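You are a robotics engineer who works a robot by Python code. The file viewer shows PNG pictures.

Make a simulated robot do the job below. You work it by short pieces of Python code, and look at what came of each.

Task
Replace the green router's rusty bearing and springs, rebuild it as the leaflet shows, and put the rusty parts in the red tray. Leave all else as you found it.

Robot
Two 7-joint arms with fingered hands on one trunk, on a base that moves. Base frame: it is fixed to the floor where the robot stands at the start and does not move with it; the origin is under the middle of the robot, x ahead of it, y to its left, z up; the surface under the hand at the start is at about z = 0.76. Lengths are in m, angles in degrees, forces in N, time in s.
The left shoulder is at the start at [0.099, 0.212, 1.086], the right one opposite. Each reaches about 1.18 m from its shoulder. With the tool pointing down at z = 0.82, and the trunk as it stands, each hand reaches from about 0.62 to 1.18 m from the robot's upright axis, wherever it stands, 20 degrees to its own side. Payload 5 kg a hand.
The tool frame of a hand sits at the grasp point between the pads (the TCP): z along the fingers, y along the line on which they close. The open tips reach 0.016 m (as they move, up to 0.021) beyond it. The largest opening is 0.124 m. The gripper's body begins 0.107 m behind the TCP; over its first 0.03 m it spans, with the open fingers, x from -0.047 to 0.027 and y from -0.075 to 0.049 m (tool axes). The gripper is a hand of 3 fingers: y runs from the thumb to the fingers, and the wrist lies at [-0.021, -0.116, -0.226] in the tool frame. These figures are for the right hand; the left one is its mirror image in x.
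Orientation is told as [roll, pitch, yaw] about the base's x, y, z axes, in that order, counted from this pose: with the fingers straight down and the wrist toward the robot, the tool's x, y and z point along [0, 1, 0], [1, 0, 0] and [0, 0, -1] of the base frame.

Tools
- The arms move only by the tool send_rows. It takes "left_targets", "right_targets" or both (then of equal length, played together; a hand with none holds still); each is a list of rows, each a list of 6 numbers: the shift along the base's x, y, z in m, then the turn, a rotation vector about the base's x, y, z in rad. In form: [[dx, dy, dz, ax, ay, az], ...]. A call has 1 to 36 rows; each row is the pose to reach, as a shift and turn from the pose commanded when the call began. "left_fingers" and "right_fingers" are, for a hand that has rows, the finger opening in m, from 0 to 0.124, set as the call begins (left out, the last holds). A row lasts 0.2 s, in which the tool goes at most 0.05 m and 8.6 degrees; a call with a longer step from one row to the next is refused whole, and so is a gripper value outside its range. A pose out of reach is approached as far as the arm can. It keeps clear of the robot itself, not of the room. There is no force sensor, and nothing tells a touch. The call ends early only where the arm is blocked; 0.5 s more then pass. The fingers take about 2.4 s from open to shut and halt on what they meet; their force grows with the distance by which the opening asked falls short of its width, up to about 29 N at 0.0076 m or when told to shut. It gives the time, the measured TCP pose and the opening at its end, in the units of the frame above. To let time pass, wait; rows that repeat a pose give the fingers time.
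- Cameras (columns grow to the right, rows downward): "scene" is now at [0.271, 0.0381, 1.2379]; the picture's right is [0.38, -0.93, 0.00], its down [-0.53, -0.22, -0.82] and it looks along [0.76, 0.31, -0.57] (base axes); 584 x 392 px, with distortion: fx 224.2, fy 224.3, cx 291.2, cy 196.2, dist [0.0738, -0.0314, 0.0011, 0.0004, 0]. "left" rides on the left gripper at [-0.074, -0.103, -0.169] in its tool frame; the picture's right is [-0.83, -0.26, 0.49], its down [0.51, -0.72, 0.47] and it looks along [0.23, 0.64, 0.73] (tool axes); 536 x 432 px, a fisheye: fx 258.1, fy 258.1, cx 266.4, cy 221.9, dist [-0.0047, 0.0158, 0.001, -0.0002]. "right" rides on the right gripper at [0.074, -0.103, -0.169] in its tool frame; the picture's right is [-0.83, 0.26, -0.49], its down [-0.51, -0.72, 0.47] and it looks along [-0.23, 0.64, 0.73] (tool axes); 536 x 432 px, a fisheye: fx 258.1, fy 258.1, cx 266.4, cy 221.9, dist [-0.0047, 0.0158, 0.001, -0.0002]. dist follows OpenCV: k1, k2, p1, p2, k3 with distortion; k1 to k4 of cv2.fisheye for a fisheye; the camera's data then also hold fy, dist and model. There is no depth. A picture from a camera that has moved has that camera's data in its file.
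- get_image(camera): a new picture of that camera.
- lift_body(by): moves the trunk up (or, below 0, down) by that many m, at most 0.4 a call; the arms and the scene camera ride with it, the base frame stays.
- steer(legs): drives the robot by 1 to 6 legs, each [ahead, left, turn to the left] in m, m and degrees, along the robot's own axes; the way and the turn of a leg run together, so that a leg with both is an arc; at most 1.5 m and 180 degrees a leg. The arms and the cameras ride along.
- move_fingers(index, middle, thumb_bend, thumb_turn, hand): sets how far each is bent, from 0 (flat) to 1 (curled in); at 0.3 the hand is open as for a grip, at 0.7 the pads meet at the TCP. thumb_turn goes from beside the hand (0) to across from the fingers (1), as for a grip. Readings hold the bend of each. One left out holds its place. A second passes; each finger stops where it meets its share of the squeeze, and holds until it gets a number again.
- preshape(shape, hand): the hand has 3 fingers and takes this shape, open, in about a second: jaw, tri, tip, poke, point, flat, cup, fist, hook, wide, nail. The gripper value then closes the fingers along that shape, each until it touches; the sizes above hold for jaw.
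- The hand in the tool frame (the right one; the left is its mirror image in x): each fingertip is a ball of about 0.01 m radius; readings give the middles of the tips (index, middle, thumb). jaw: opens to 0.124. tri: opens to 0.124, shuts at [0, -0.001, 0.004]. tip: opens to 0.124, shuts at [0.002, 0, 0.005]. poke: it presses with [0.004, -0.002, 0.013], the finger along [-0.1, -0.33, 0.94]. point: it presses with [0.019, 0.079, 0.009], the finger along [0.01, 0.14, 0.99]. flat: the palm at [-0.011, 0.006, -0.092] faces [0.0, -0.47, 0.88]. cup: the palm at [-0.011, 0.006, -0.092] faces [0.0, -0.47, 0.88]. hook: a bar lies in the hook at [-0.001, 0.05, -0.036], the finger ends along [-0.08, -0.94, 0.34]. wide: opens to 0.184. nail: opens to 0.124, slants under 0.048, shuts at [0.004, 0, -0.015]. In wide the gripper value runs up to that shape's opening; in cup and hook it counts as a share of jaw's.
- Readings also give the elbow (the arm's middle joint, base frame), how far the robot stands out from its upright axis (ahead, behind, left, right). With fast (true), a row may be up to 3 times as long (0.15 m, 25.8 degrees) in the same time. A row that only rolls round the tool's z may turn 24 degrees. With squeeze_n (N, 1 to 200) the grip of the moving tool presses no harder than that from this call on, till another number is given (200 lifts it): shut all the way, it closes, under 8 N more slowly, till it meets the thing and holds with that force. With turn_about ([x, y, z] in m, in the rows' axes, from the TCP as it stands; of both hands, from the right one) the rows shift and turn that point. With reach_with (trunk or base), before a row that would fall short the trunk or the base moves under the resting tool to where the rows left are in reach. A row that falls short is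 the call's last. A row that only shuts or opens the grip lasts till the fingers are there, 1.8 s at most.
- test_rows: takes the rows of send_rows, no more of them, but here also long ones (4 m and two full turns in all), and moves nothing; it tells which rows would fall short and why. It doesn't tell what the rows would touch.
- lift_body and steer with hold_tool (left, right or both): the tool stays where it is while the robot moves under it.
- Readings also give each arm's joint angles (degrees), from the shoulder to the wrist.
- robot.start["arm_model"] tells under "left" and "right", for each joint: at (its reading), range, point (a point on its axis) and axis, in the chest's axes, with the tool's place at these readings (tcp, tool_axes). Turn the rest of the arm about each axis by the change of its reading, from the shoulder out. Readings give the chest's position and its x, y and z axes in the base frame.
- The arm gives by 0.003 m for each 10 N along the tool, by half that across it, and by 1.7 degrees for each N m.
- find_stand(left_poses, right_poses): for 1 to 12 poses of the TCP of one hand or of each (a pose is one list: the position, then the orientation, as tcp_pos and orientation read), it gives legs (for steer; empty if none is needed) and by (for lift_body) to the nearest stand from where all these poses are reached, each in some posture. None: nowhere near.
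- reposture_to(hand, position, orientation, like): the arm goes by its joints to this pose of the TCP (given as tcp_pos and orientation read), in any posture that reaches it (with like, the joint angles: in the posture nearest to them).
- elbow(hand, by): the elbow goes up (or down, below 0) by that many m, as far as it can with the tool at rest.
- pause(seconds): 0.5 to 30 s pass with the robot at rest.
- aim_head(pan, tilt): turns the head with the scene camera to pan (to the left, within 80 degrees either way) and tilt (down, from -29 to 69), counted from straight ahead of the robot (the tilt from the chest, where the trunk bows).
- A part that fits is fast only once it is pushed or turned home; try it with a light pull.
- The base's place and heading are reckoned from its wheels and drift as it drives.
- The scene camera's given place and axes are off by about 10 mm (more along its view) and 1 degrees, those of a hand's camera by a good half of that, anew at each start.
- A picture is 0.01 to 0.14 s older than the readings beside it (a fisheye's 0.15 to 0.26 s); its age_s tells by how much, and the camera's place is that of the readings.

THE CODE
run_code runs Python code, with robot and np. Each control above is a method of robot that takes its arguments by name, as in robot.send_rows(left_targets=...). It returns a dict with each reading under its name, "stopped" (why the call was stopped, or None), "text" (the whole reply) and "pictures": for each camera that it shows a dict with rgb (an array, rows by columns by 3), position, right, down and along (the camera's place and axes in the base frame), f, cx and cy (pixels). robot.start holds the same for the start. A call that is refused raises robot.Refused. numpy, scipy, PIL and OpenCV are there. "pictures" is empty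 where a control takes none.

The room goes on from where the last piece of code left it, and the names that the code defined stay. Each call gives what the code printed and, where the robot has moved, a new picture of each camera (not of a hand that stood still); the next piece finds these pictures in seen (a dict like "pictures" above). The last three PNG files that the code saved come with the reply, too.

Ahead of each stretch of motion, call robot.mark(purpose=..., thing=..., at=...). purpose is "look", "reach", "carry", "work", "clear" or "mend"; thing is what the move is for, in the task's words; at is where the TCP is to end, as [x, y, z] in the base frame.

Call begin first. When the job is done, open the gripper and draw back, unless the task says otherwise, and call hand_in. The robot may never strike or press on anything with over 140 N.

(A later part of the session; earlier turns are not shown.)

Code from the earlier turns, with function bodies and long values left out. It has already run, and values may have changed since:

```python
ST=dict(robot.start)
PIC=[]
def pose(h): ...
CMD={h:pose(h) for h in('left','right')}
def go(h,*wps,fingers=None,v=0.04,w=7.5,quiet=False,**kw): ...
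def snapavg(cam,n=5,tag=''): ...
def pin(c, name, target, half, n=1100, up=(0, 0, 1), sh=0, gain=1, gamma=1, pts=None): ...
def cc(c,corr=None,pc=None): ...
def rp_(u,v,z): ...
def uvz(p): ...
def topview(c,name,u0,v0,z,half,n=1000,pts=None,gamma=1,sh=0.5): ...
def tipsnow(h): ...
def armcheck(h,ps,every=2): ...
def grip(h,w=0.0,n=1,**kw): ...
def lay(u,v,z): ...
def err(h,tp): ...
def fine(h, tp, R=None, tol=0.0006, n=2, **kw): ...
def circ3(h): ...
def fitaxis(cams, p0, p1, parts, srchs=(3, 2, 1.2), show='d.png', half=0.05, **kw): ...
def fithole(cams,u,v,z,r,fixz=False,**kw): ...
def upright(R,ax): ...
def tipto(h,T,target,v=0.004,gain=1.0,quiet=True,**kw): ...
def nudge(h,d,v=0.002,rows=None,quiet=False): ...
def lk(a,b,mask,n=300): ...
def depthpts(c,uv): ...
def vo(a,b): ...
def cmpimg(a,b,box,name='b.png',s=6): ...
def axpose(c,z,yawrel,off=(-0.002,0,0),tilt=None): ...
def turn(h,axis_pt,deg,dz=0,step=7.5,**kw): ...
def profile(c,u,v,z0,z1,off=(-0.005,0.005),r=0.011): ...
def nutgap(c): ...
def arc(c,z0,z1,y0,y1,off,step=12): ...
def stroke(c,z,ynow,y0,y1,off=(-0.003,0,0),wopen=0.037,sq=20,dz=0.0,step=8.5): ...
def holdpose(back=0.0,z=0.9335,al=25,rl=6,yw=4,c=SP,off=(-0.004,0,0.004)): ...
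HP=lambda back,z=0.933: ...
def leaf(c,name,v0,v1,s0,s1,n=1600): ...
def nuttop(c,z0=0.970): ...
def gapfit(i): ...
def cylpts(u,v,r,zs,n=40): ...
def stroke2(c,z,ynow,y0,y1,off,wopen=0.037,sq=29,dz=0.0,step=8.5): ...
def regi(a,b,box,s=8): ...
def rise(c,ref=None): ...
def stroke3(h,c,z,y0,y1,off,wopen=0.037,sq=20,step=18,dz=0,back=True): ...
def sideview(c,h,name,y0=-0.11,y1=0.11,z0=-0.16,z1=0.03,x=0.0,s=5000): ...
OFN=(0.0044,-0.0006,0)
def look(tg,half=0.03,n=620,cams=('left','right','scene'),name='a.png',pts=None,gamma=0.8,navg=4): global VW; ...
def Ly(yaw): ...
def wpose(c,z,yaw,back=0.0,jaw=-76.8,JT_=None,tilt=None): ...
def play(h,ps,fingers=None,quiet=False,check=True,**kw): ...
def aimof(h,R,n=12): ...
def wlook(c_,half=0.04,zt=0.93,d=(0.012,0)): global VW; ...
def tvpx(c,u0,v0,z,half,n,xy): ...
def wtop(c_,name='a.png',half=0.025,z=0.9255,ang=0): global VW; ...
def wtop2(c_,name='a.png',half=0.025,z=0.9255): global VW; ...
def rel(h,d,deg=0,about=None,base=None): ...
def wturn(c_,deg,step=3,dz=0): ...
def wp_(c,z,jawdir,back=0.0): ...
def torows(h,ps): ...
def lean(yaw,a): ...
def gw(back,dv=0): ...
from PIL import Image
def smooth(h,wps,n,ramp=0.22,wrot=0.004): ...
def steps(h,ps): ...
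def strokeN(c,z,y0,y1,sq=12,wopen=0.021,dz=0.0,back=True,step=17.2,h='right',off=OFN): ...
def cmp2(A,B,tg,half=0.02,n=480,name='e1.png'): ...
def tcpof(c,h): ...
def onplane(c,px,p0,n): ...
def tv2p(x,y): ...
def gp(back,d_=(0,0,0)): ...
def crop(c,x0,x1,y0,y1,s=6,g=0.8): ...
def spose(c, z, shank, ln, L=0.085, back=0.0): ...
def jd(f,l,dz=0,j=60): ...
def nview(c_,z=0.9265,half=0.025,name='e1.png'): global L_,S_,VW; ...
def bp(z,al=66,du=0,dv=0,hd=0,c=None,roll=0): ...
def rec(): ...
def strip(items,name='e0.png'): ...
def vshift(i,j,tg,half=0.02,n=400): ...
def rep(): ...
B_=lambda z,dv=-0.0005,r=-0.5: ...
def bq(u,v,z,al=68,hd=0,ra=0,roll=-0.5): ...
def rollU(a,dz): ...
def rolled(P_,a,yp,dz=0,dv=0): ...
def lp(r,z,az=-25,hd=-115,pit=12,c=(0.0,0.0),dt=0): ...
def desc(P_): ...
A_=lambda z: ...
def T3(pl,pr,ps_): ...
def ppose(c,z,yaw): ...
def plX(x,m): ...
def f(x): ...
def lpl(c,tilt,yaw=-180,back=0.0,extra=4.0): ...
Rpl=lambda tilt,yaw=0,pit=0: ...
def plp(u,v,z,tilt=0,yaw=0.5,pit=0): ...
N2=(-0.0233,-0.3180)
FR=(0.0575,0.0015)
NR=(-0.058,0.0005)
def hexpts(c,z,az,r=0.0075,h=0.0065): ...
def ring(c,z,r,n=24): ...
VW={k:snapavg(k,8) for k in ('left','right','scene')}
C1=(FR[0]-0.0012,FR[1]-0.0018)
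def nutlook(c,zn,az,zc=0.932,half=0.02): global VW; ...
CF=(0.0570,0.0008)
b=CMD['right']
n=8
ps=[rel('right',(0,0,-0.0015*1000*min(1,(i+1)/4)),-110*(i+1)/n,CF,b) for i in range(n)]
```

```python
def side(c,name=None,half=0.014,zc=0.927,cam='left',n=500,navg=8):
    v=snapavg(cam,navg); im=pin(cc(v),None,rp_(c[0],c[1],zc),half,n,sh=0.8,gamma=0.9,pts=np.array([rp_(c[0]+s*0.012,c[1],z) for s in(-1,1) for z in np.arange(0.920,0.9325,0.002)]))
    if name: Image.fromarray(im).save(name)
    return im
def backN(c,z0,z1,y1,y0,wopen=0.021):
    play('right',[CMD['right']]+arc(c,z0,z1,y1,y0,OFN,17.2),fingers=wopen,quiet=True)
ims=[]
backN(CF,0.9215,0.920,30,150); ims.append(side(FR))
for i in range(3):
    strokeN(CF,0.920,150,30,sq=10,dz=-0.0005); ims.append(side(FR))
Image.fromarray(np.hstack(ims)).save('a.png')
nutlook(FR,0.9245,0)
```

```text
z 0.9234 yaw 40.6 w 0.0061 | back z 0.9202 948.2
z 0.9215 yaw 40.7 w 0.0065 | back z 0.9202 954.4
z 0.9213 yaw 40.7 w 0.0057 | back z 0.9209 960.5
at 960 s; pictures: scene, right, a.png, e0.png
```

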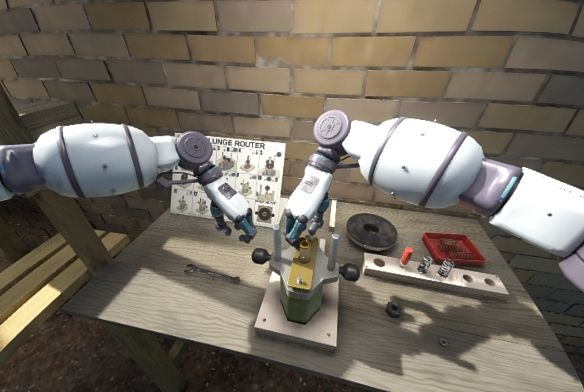

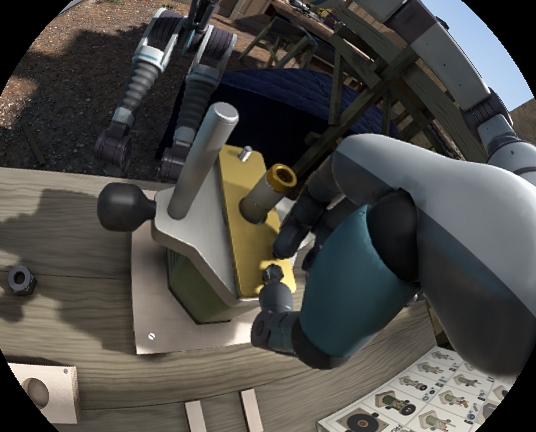

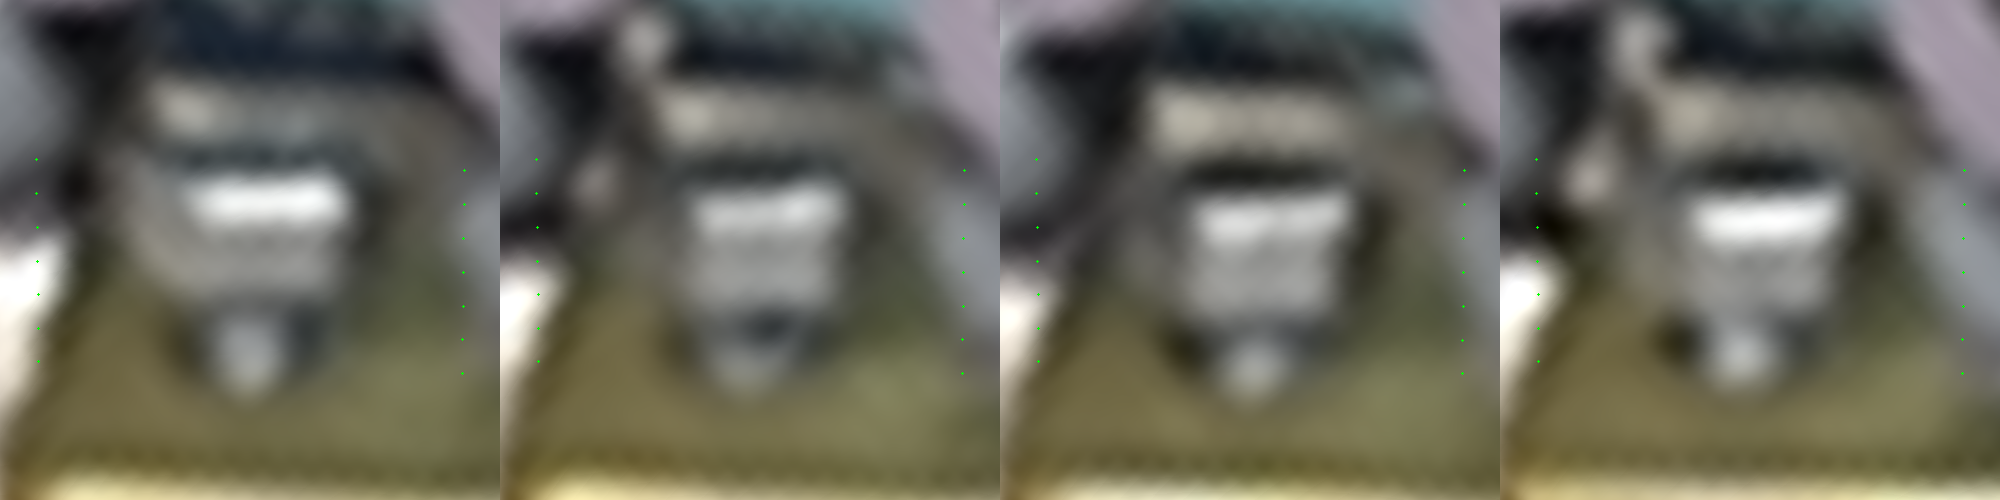

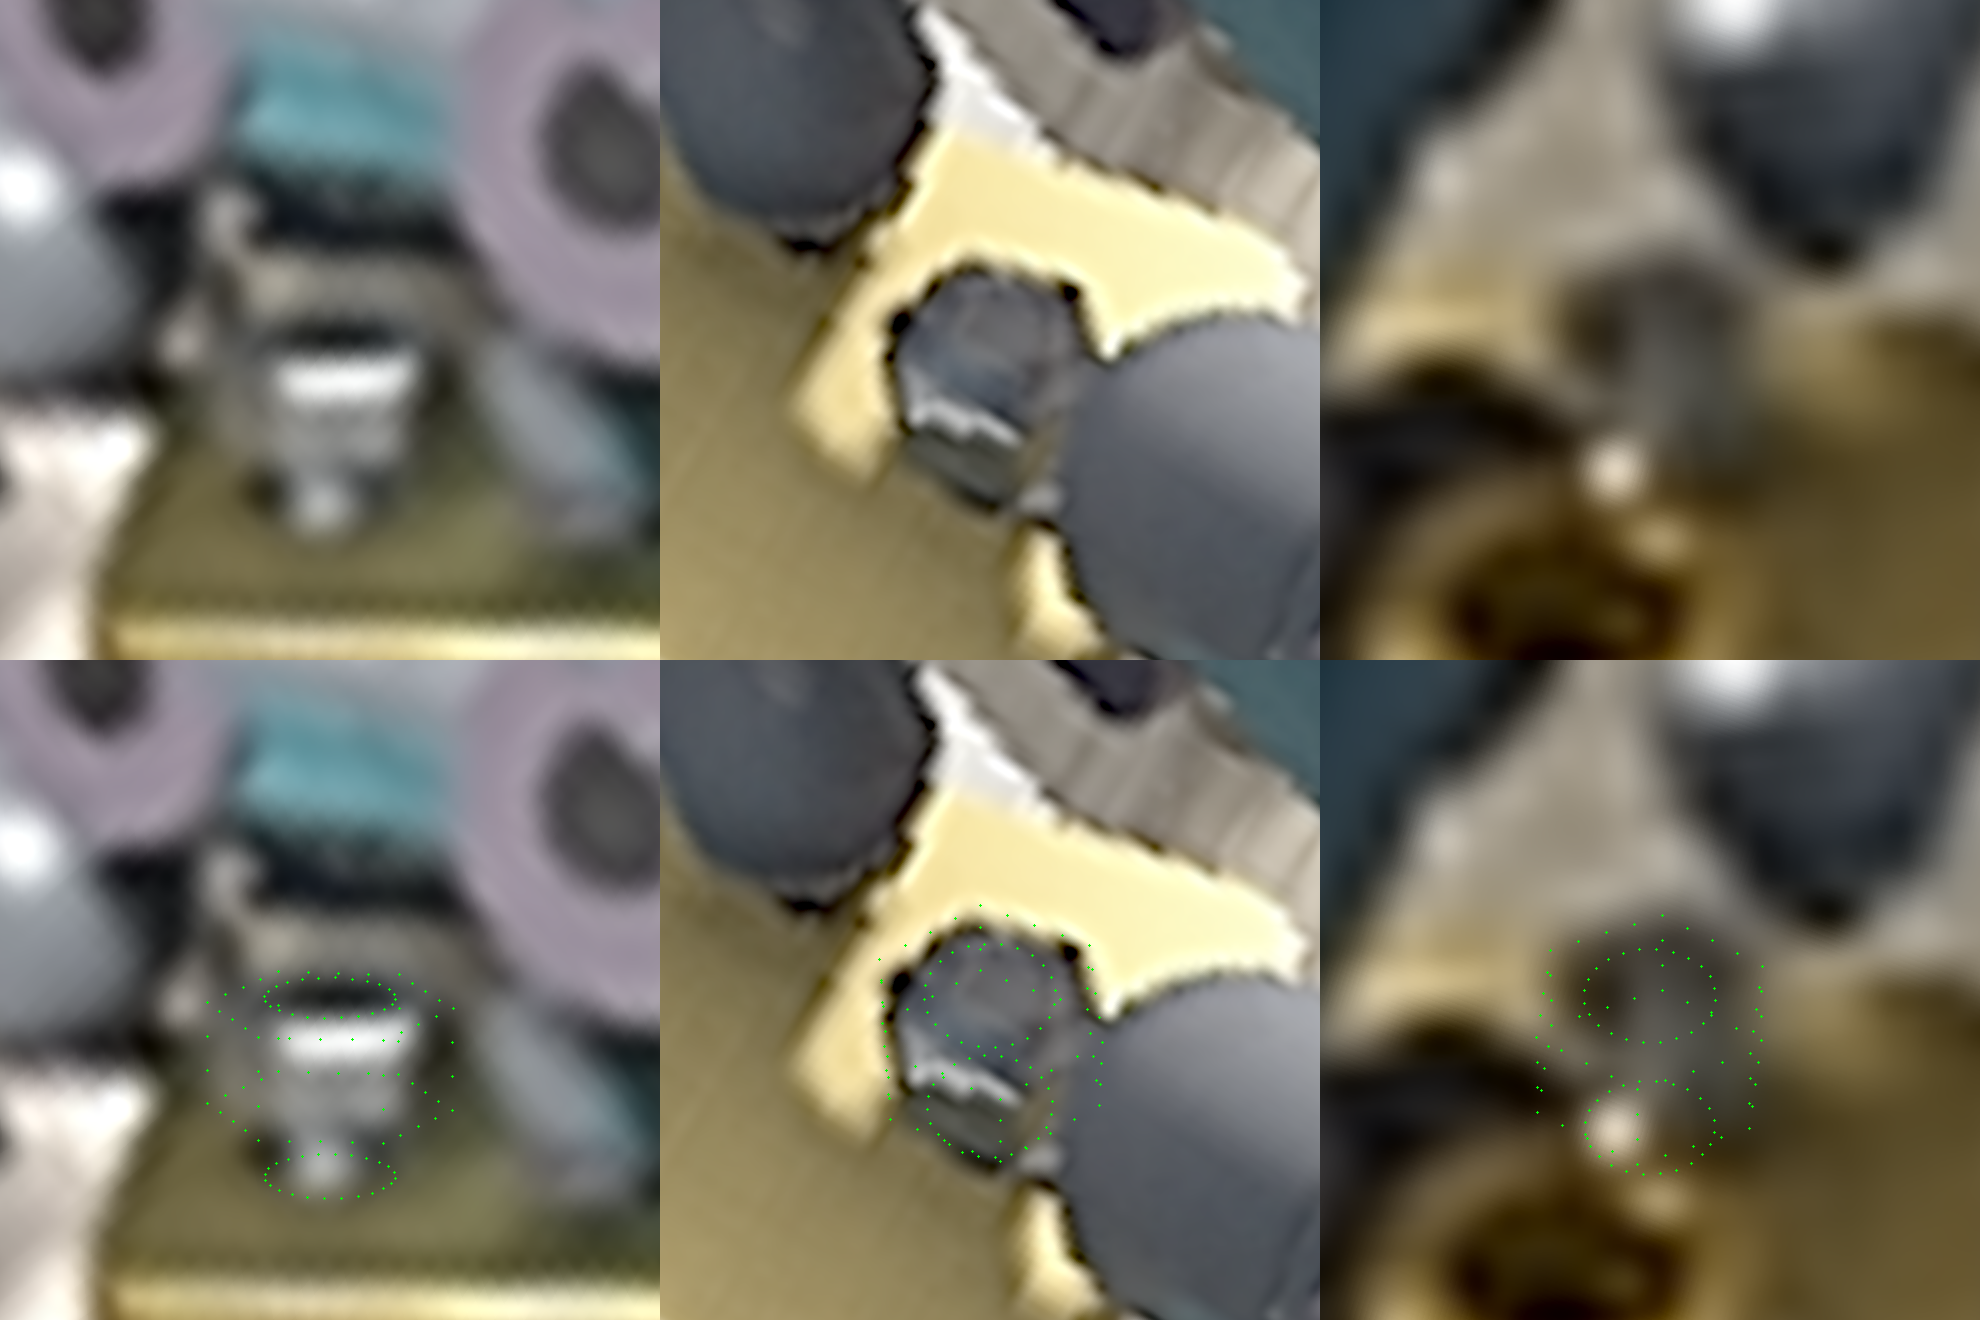

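```python
ims=[]
z=0.9192
for i in range(6):
    strokeN(CF,z,150,30,sq=10,dz=-0.0004); z-=0.0004
    if i%2: ims.append(side(FR))
Image.fromarray(np.hstack(ims)).save('a.png')
nutlook(FR,0.922,0)
```

```text
z 0.9215 yaw 40.7 w 0.0052 | back z 0.9192 966.5
z 0.9203 yaw 40.6 w 0.0054 | back z 0.9184 972.8
z 0.9202 yaw 40.7 w 0.0060 | back z 0.9186 978.8
z 0.9195 yaw 40.6 w 0.0051 | back z 0.9186 984.7
z 0.9199 yaw 40.5 w 0.0046 | back z 0.9182 990.8
z 0.9195 yaw 40.6 w 0.0057 | back z 0.9163 996.7
at 997 s; pictures: scene, right, a.png, e0.png
```

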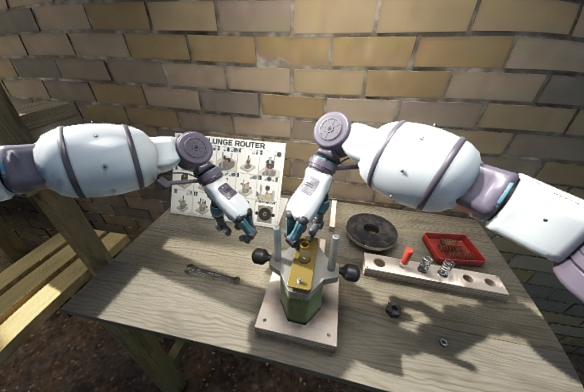

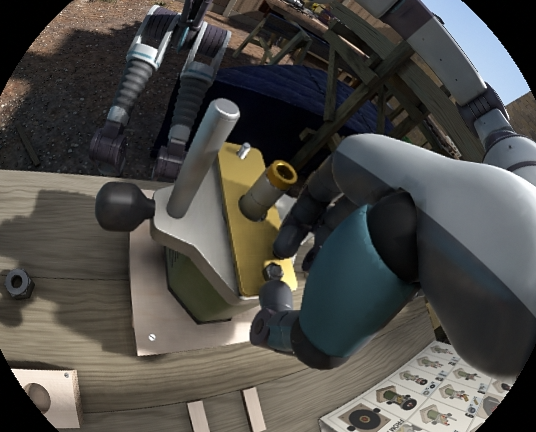

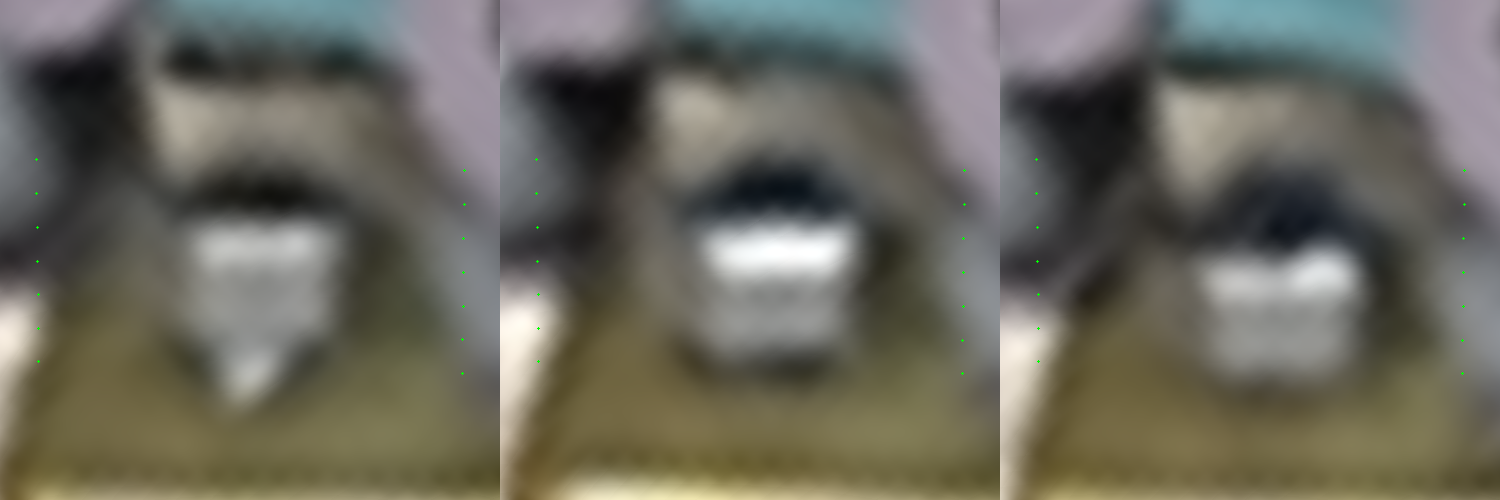

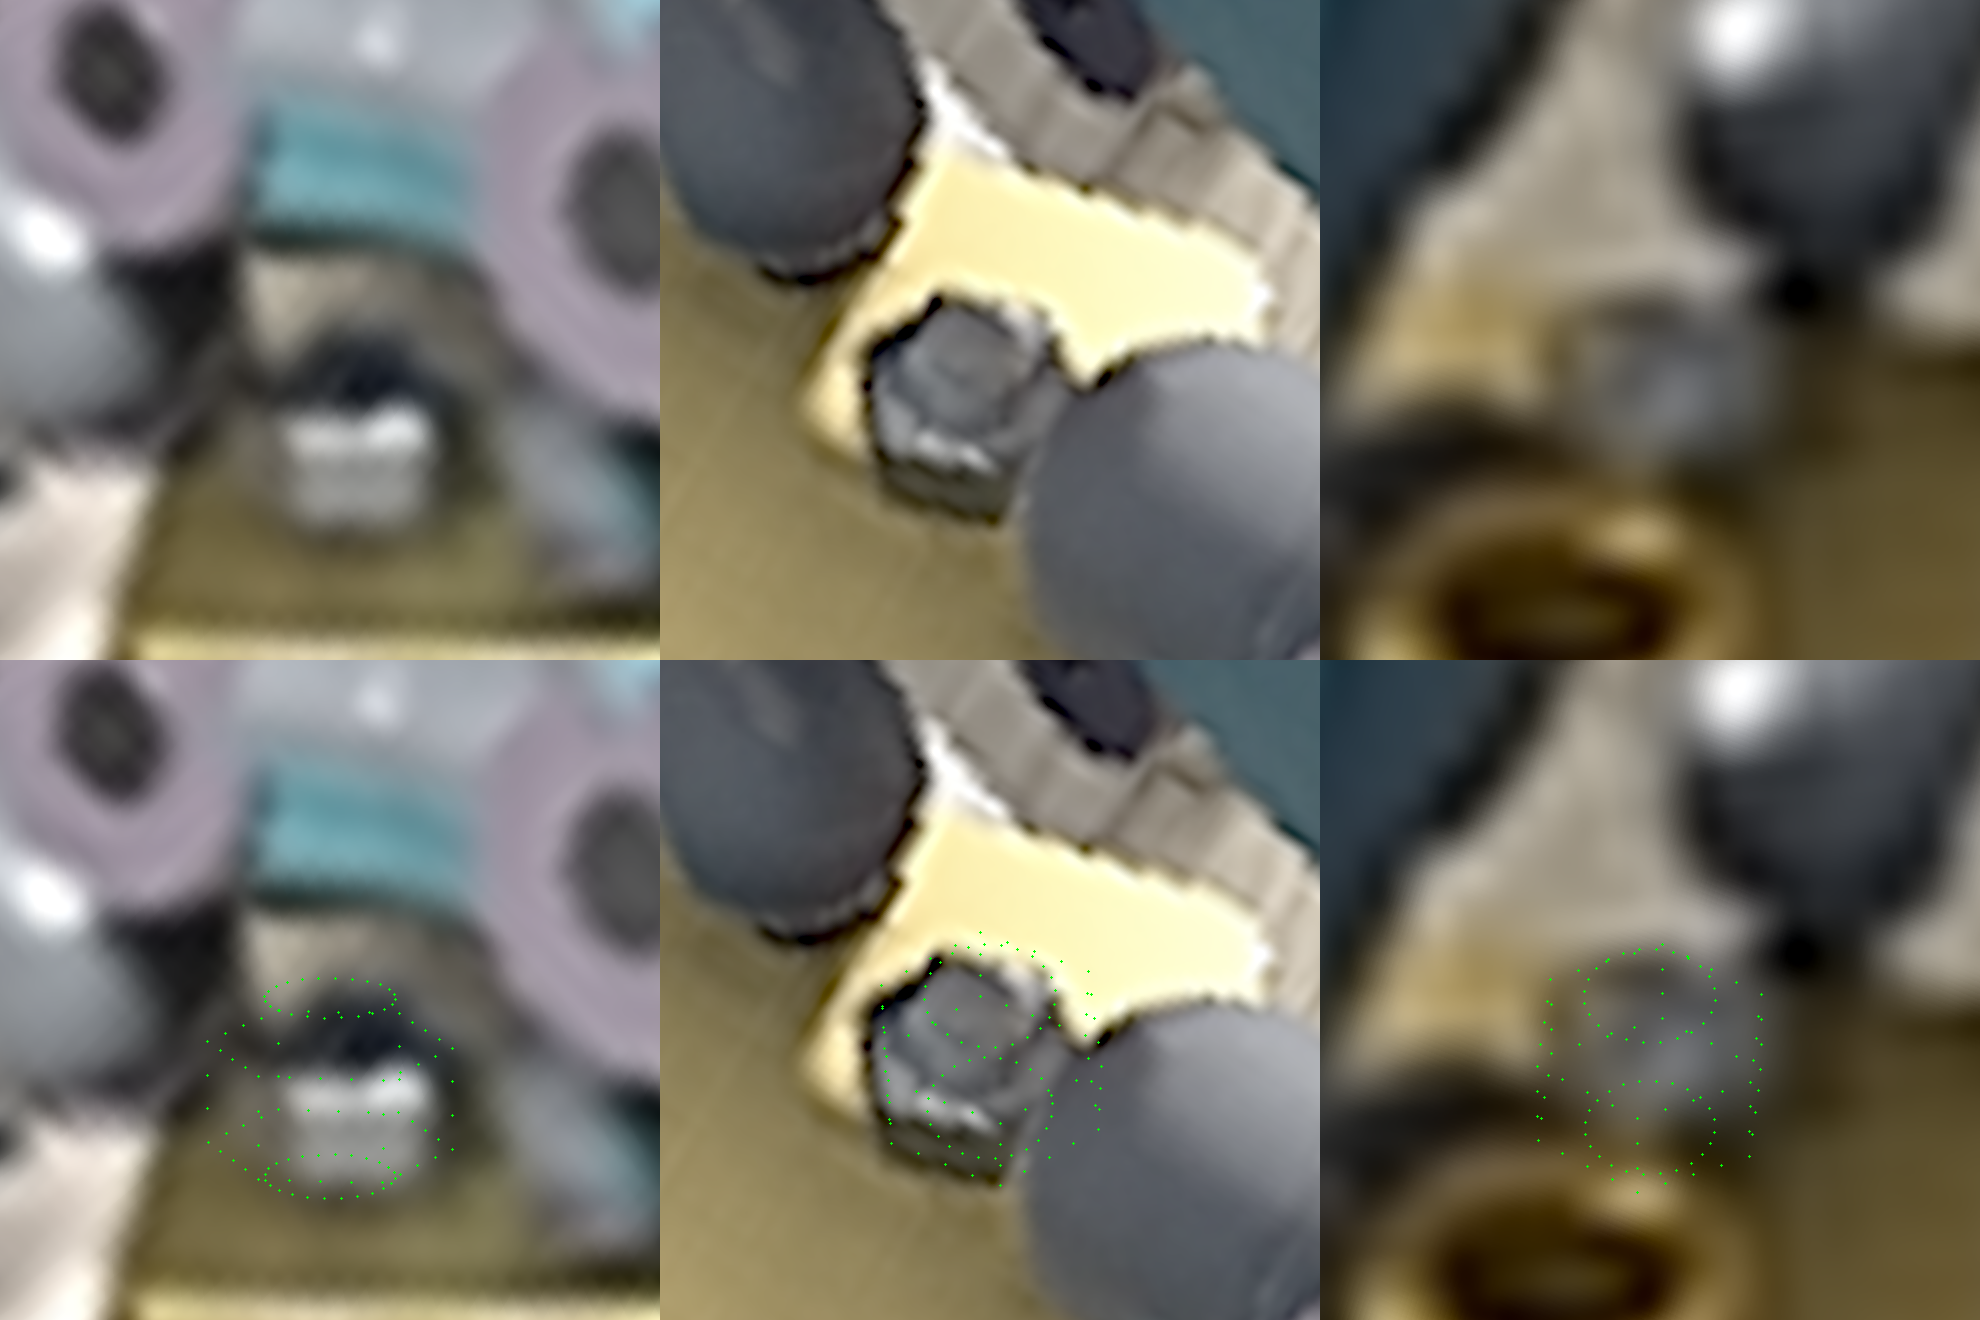

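```python
def nutim(c,z=0.9265):
    v=snapavg('right',5); return np.vstack([topview(cc(v),None,c[0],c[1],z,0.014,400,gamma=0.7,sh=0.8),side(c,n=400,navg=5)])
ims=[nutim(FR)]
for i in range(3):
    strokeN(CF,z,150,30,sq=10,dz=-0.0003); z-=0.0003
    ims.append(nutim(FR))
Image.fromarray(np.hstack(ims)).save('a.png'); print(z)
```

```text
z 0.9197 yaw 40.6 w 0.0057 | back z 0.9167 1002.6
z 0.9184 yaw 40.8 w 0.0062 | back z 0.9171 1008.5
z 0.9191 yaw 40.6 w 0.0057 | back z 0.9168 1015.1
0.9159000000000004
at 1015 s; pictures: scene, a.png
```

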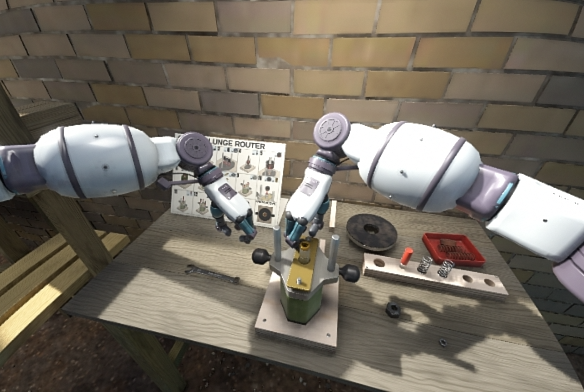

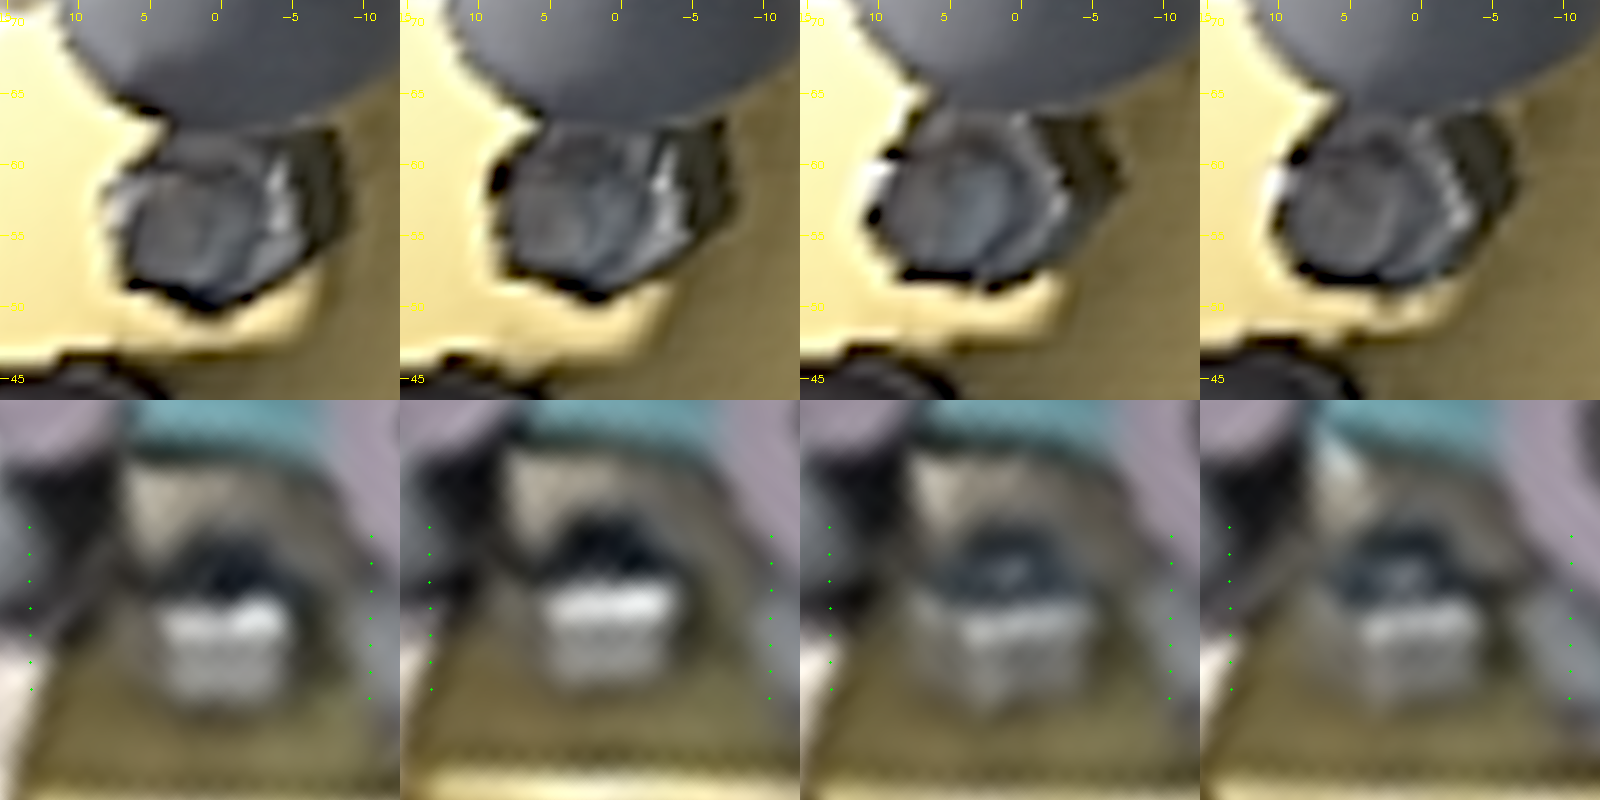

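```python
cands=[c for c in PIC if c['cam']=='right' and np.linalg.norm(uvz(c['position'])[:2]-np.array([0,-0.42]))<0.08][-3:]
print([(c['id'],uvz(c['position']).round(3)) for c in cands])
Image.fromarray(np.hstack([topview(cc(c),None,N2[0],N2[1],0.7675,0.015,600) for c in cands])).save('a.png')
```

```text
[(641, array([-0.023, -0.423,  0.954])), (643, array([-0.009, -0.433,  0.925])), (644, array([-0.01 , -0.433,  0.926]))]
at 1015 s; pictures: a.png
```

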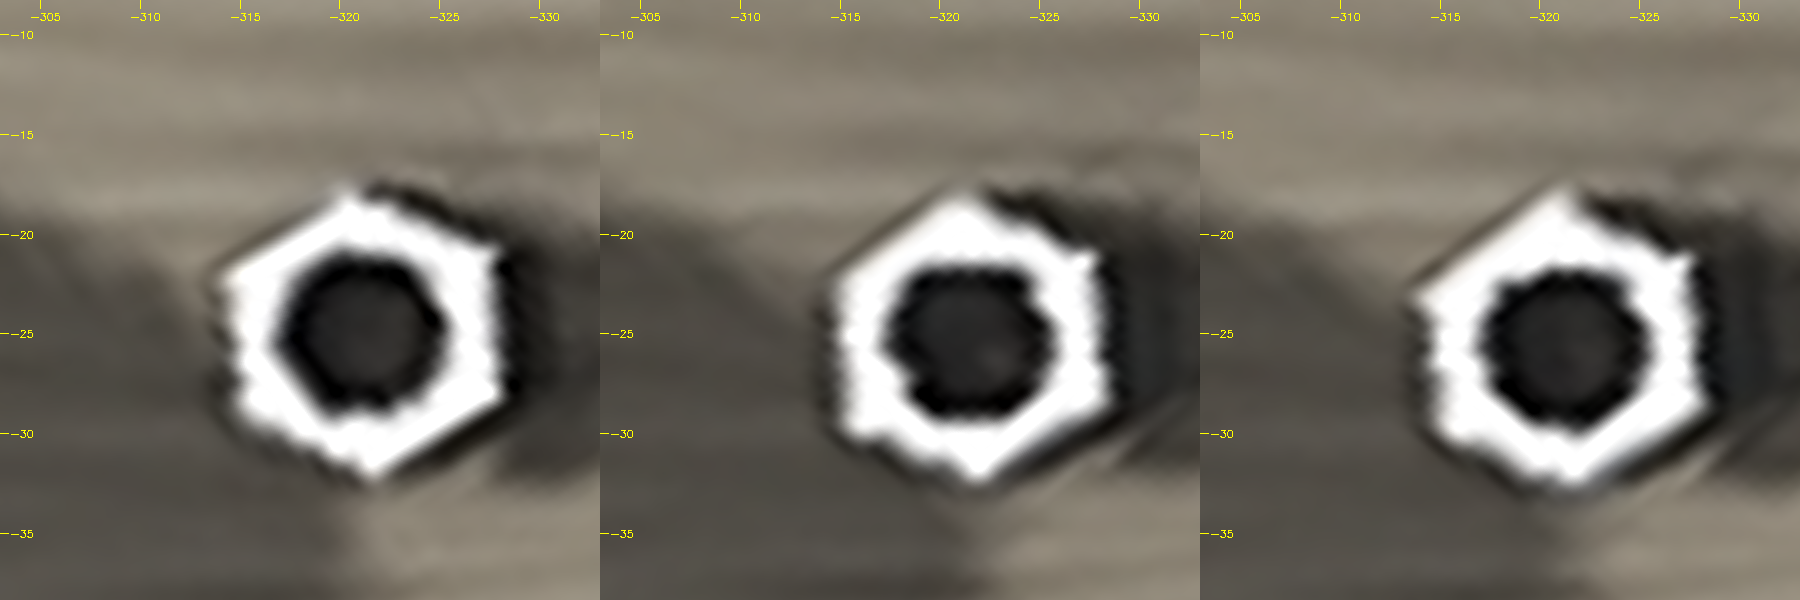

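```python
N2=(-0.0252,-0.3213)
robot.mark(purpose='reach',thing='second nut',at=list(map(float,axpose(N2,0.757,94,OFN)[0])))
ps=smooth('right',[axpose(CF,0.935,150,OFN),axpose((0.066,-0.012),0.96,145,OFN),axpose((0.078,-0.07),0.962,133,OFN),axpose((0.06,-0.18),0.925,117,OFN),axpose((-0.012,-0.30),0.83,98,OFN),axpose(N2,0.785,94,OFN),axpose(N2,0.757,94,OFN)],24,ramp=0.28,wrot=0.003)
print(steps('right',ps)); armcheck('right',ps,6)
play('right',ps,fingers=0.023)
print([uvz(q).round(4) for q in tipsnow('right')])
a=snapavg('right',3)
Image.fromarray(np.hstack([pin(cc(a),None,rp_(N2[0],N2[1],0.765),0.03,800,gamma=0.6,sh=0.6),topview(cc(a),None,N2[0],N2[1],0.7675,0.015,800,gamma=0.6)])).save('a.png')
```

```text
(np.float64(0.027), np.float64(5.2))
[114.  11. -82.  84. 119. -94. -86.] 0.0 elb [-0.08 -0.4   1.11] wr [ 0.17 -0.03  1.14] tcp [0.06 0.   0.92]
[116.  21. -79.  87. 120. -89. -75.] 0.0 elb [-0.1  -0.48  1.13] wr [ 0.18 -0.14  1.19] tcp [ 0.08 -0.07  0.96]
[112.  40. -79. 100. 116. -79. -67.] 0.0 elb [-0.21 -0.61  1.1 ] wr [ 0.12 -0.31  1.13] tcp [ 0.05 -0.21  0.91]
[103.  58. -82. 110. 110. -66. -63.] 0.0 elb [-0.33 -0.69  1.08] wr [ 0.02 -0.42  1.04] tcp [-0.01 -0.31  0.81]
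[ 99.  58. -84. 109. 108. -62. -65.] 0.0 elb [-0.35 -0.69  1.06] wr [ 0.01 -0.43  0.98] tcp [-0.02 -0.32  0.76]
right [0.5968, -0.177, 0.7571] [0.0, 0.0, 105.0] w 0.0226 q [99.0, 58.2, -83.3, 108.6, 107.7, -62.3, -64.9] elb [0.3468, -0.599, 1.0541] t 1020.0  
[array([-0.0252, -0.2988,  0.7713]), array([-0.0066, -0.3227,  0.8136]), array([-0.0198, -0.3412,  0.7741])]
at 1020 s; pictures: scene, right, a.png
```

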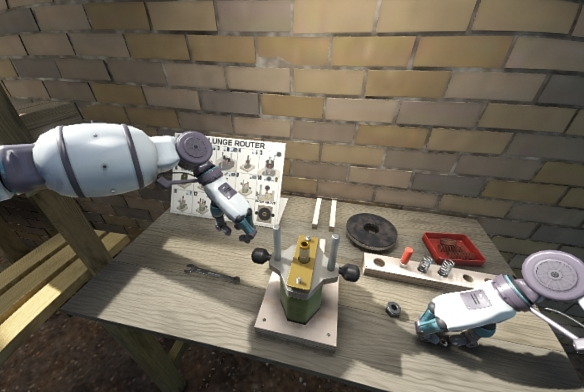

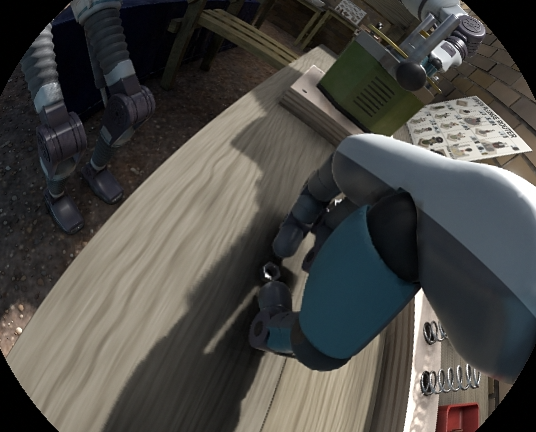

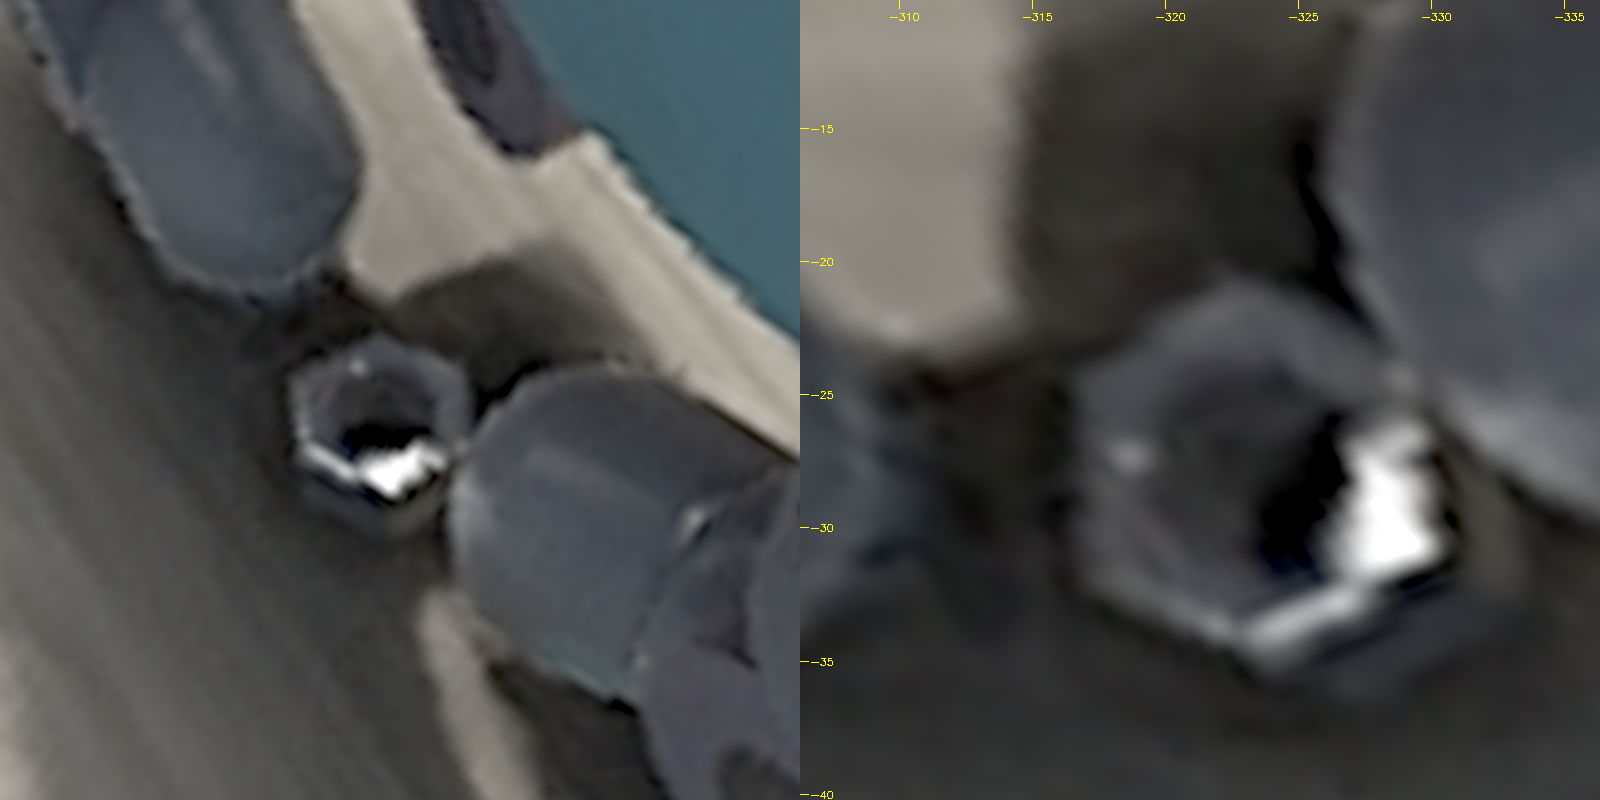

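```python
print(desc(CMD['right']),uvz(pose('right')[0]))
N2=(-0.0252-0.0045,-0.3213-0.0025)
play('right',[axpose((N2[0]+0.003,N2[1]+0.0015),0.7595,94,OFN),axpose(N2,0.7595,94,OFN),axpose(N2,0.757,94,OFN)])
a=snapavg('right',3)
grip('right',0,squeeze_n=5)
b=snapavg('right',3)
tg=rp_(N2[0],N2[1],0.765)
Image.fromarray(np.hstack([pin(cc(c),None,tg,0.03,800,gamma=0.6,sh=0.6) for c in (a,b)])).save('a.png')
```

```text
(array([-0.0209, -0.3204,  0.757 ]), array([  0. ,   0. , 104.6]), 'yaw_rel 94.0') [-0.0193 -0.3194  0.7571]
right [0.5919, -0.1791, 0.7569] [0.0, 0.1, 105.1] w 0.0226 q [98.8, 58.9, -83.1, 109.5, 107.6, -62.2, -64.8] elb [0.3441, -0.605, 1.0582] t 1020.9  
right [0.592, -0.179, 0.7573] [0.0, 0.1, 105.1] w 0.0052 q [98.8, 58.9, -83.1, 109.5, 107.6, -62.2, -64.8] elb [0.3441, -0.605, 1.0582] t 1022.4  
[[0.0063, 0.0117, -0.0137], [-0.012, -0.0056, -0.0616], [0.0024, -0.0165, -0.0167]] give [0.5 2.5 0.3]
at 1022 s; pictures: scene, right, a.png
```

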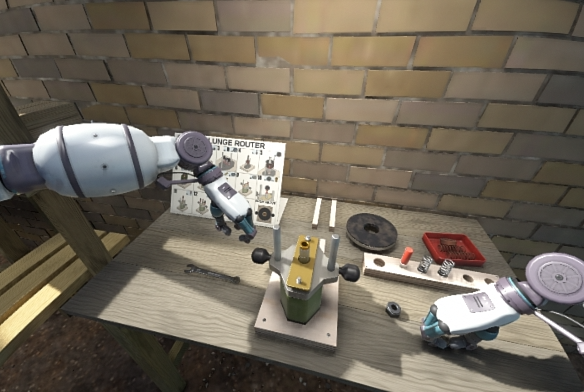

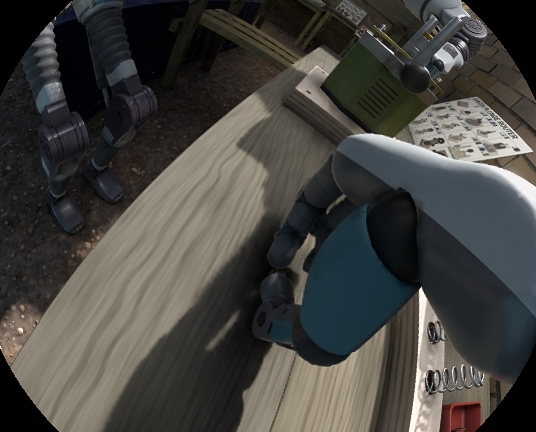

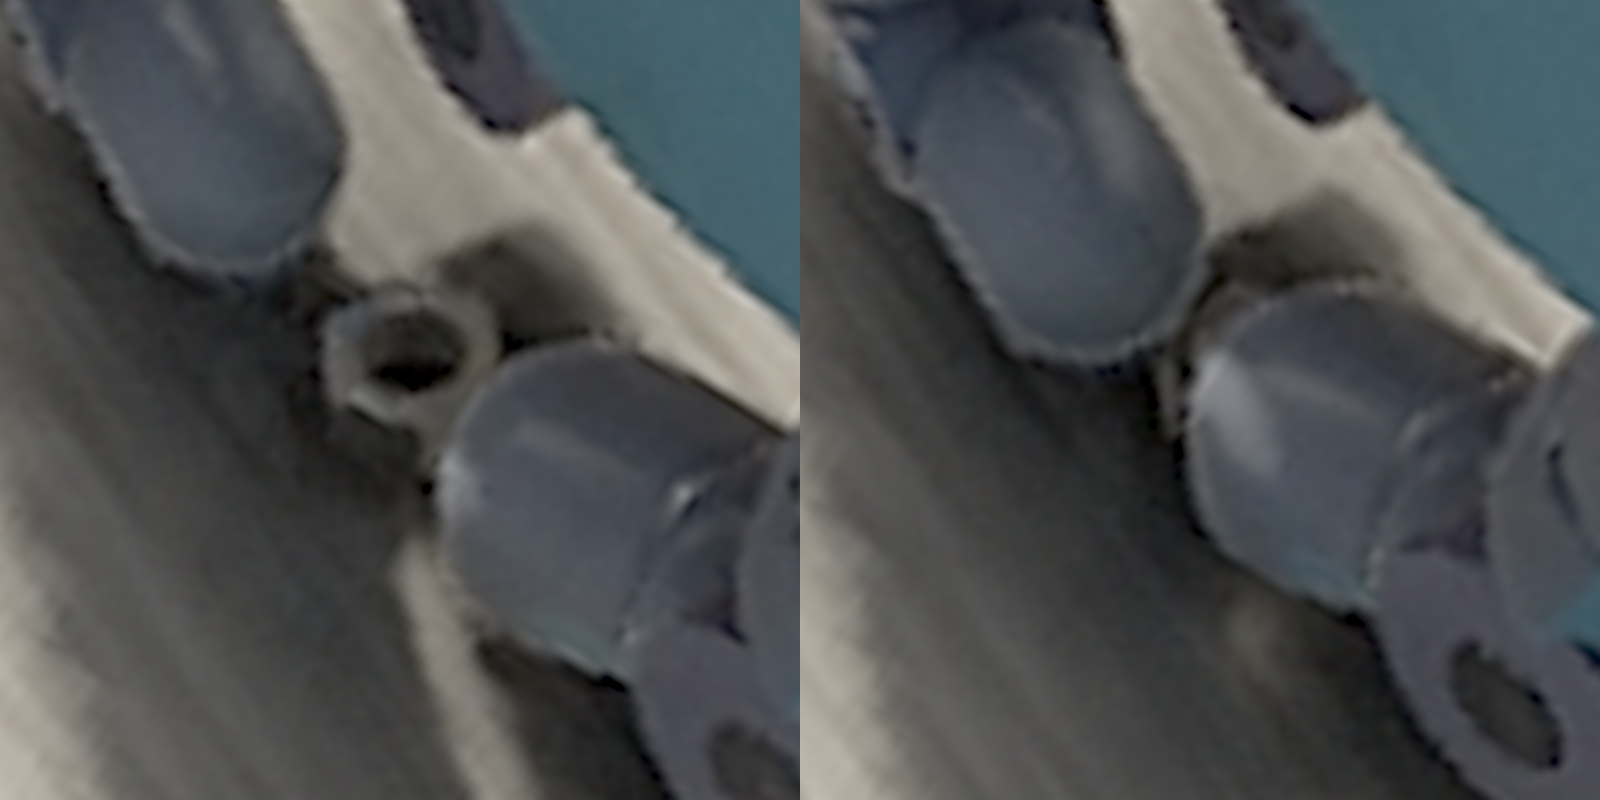

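```python
robot.mark(purpose='carry',thing='second nut',at=list(map(float,axpose(NR,0.922,140,OFN)[0])))
C2=(NR[0]-0.0012,NR[1]-0.0012)
c0=CMD['right']
lift=[axpose(N2,z,94,OFN) for z in (0.761,0.768,0.776)]
CMD['right']=lift[-1]
ps=smooth('right',[axpose((-0.04,-0.305),0.83,95,OFN),axpose((-0.075,-0.18),0.935,100,OFN),axpose((-0.08,-0.07),0.96,112,OFN),axpose((-0.066,-0.010),0.955,130,OFN),axpose(C2,0.933,140,OFN)],20,ramp=0.25,wrot=0.002)
CMD['right']=c0
ps=lift+ps
print(steps('right',ps)); armcheck('right',ps,5)
play('right',ps)
print(ST['right_fingertips'],[uvz(q).round(4) for q in tipsnow('right')])
nutlook(NR,0.936,170)
```

```text
(np.float64(0.03), np.float64(7.6))
[ 99.  59. -83. 110. 108. -62. -65.] 0.0 elb [-0.35 -0.69  1.06] wr [ 0.   -0.44  0.99] tcp [-0.03 -0.32  0.76]
[102.  60. -82. 112. 109. -65. -62.] 0.0 elb [-0.35 -0.69  1.07] wr [ 0.   -0.43  1.03] tcp [-0.03 -0.31  0.8 ]
[109.  56. -79. 121. 111. -68. -49.] 0.0 elb [-0.31 -0.68  1.1 ] wr [-0.02 -0.35  1.13] tcp [-0.06 -0.24  0.9 ]
[114.  42. -79. 122. 111. -69. -41.] 0.0 elb [-0.21 -0.61  1.12] wr [-0.02 -0.22  1.18] tcp [-0.08 -0.11  0.95]
[114.  21. -80. 108. 117. -80. -60.] 0.0 elb [-0.11 -0.48  1.11] wr [ 0.04 -0.07  1.17] tcp [-0.06 -0.    0.95]
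[113.  20. -81. 106. 117. -82. -65.] 0.0 elb [-0.1  -0.47  1.1 ] wr [ 0.05 -0.05  1.16] tcp [-0.06  0.    0.93]
right [0.5005, 0.1331, 0.9335] [0.0, 0.3, 150.6] w 0.0049 q [113.3, 19.5, -80.9, 106.4, 116.8, -82.1, -64.8] elb [0.5427, -0.3384, 1.1012] t 1028.1  
[[0.0063, 0.0117, -0.0137], [-0.0127, -0.0044, -0.0693], [0.0024, -0.0165, -0.0167]] [array([-0.07  ,  0.0059,  0.9471]), array([-0.0456,  0.0103,  1.0028]), array([-0.0459, -0.0093,  0.9503])]
at 1028 s; pictures: scene, right, e0.png
```

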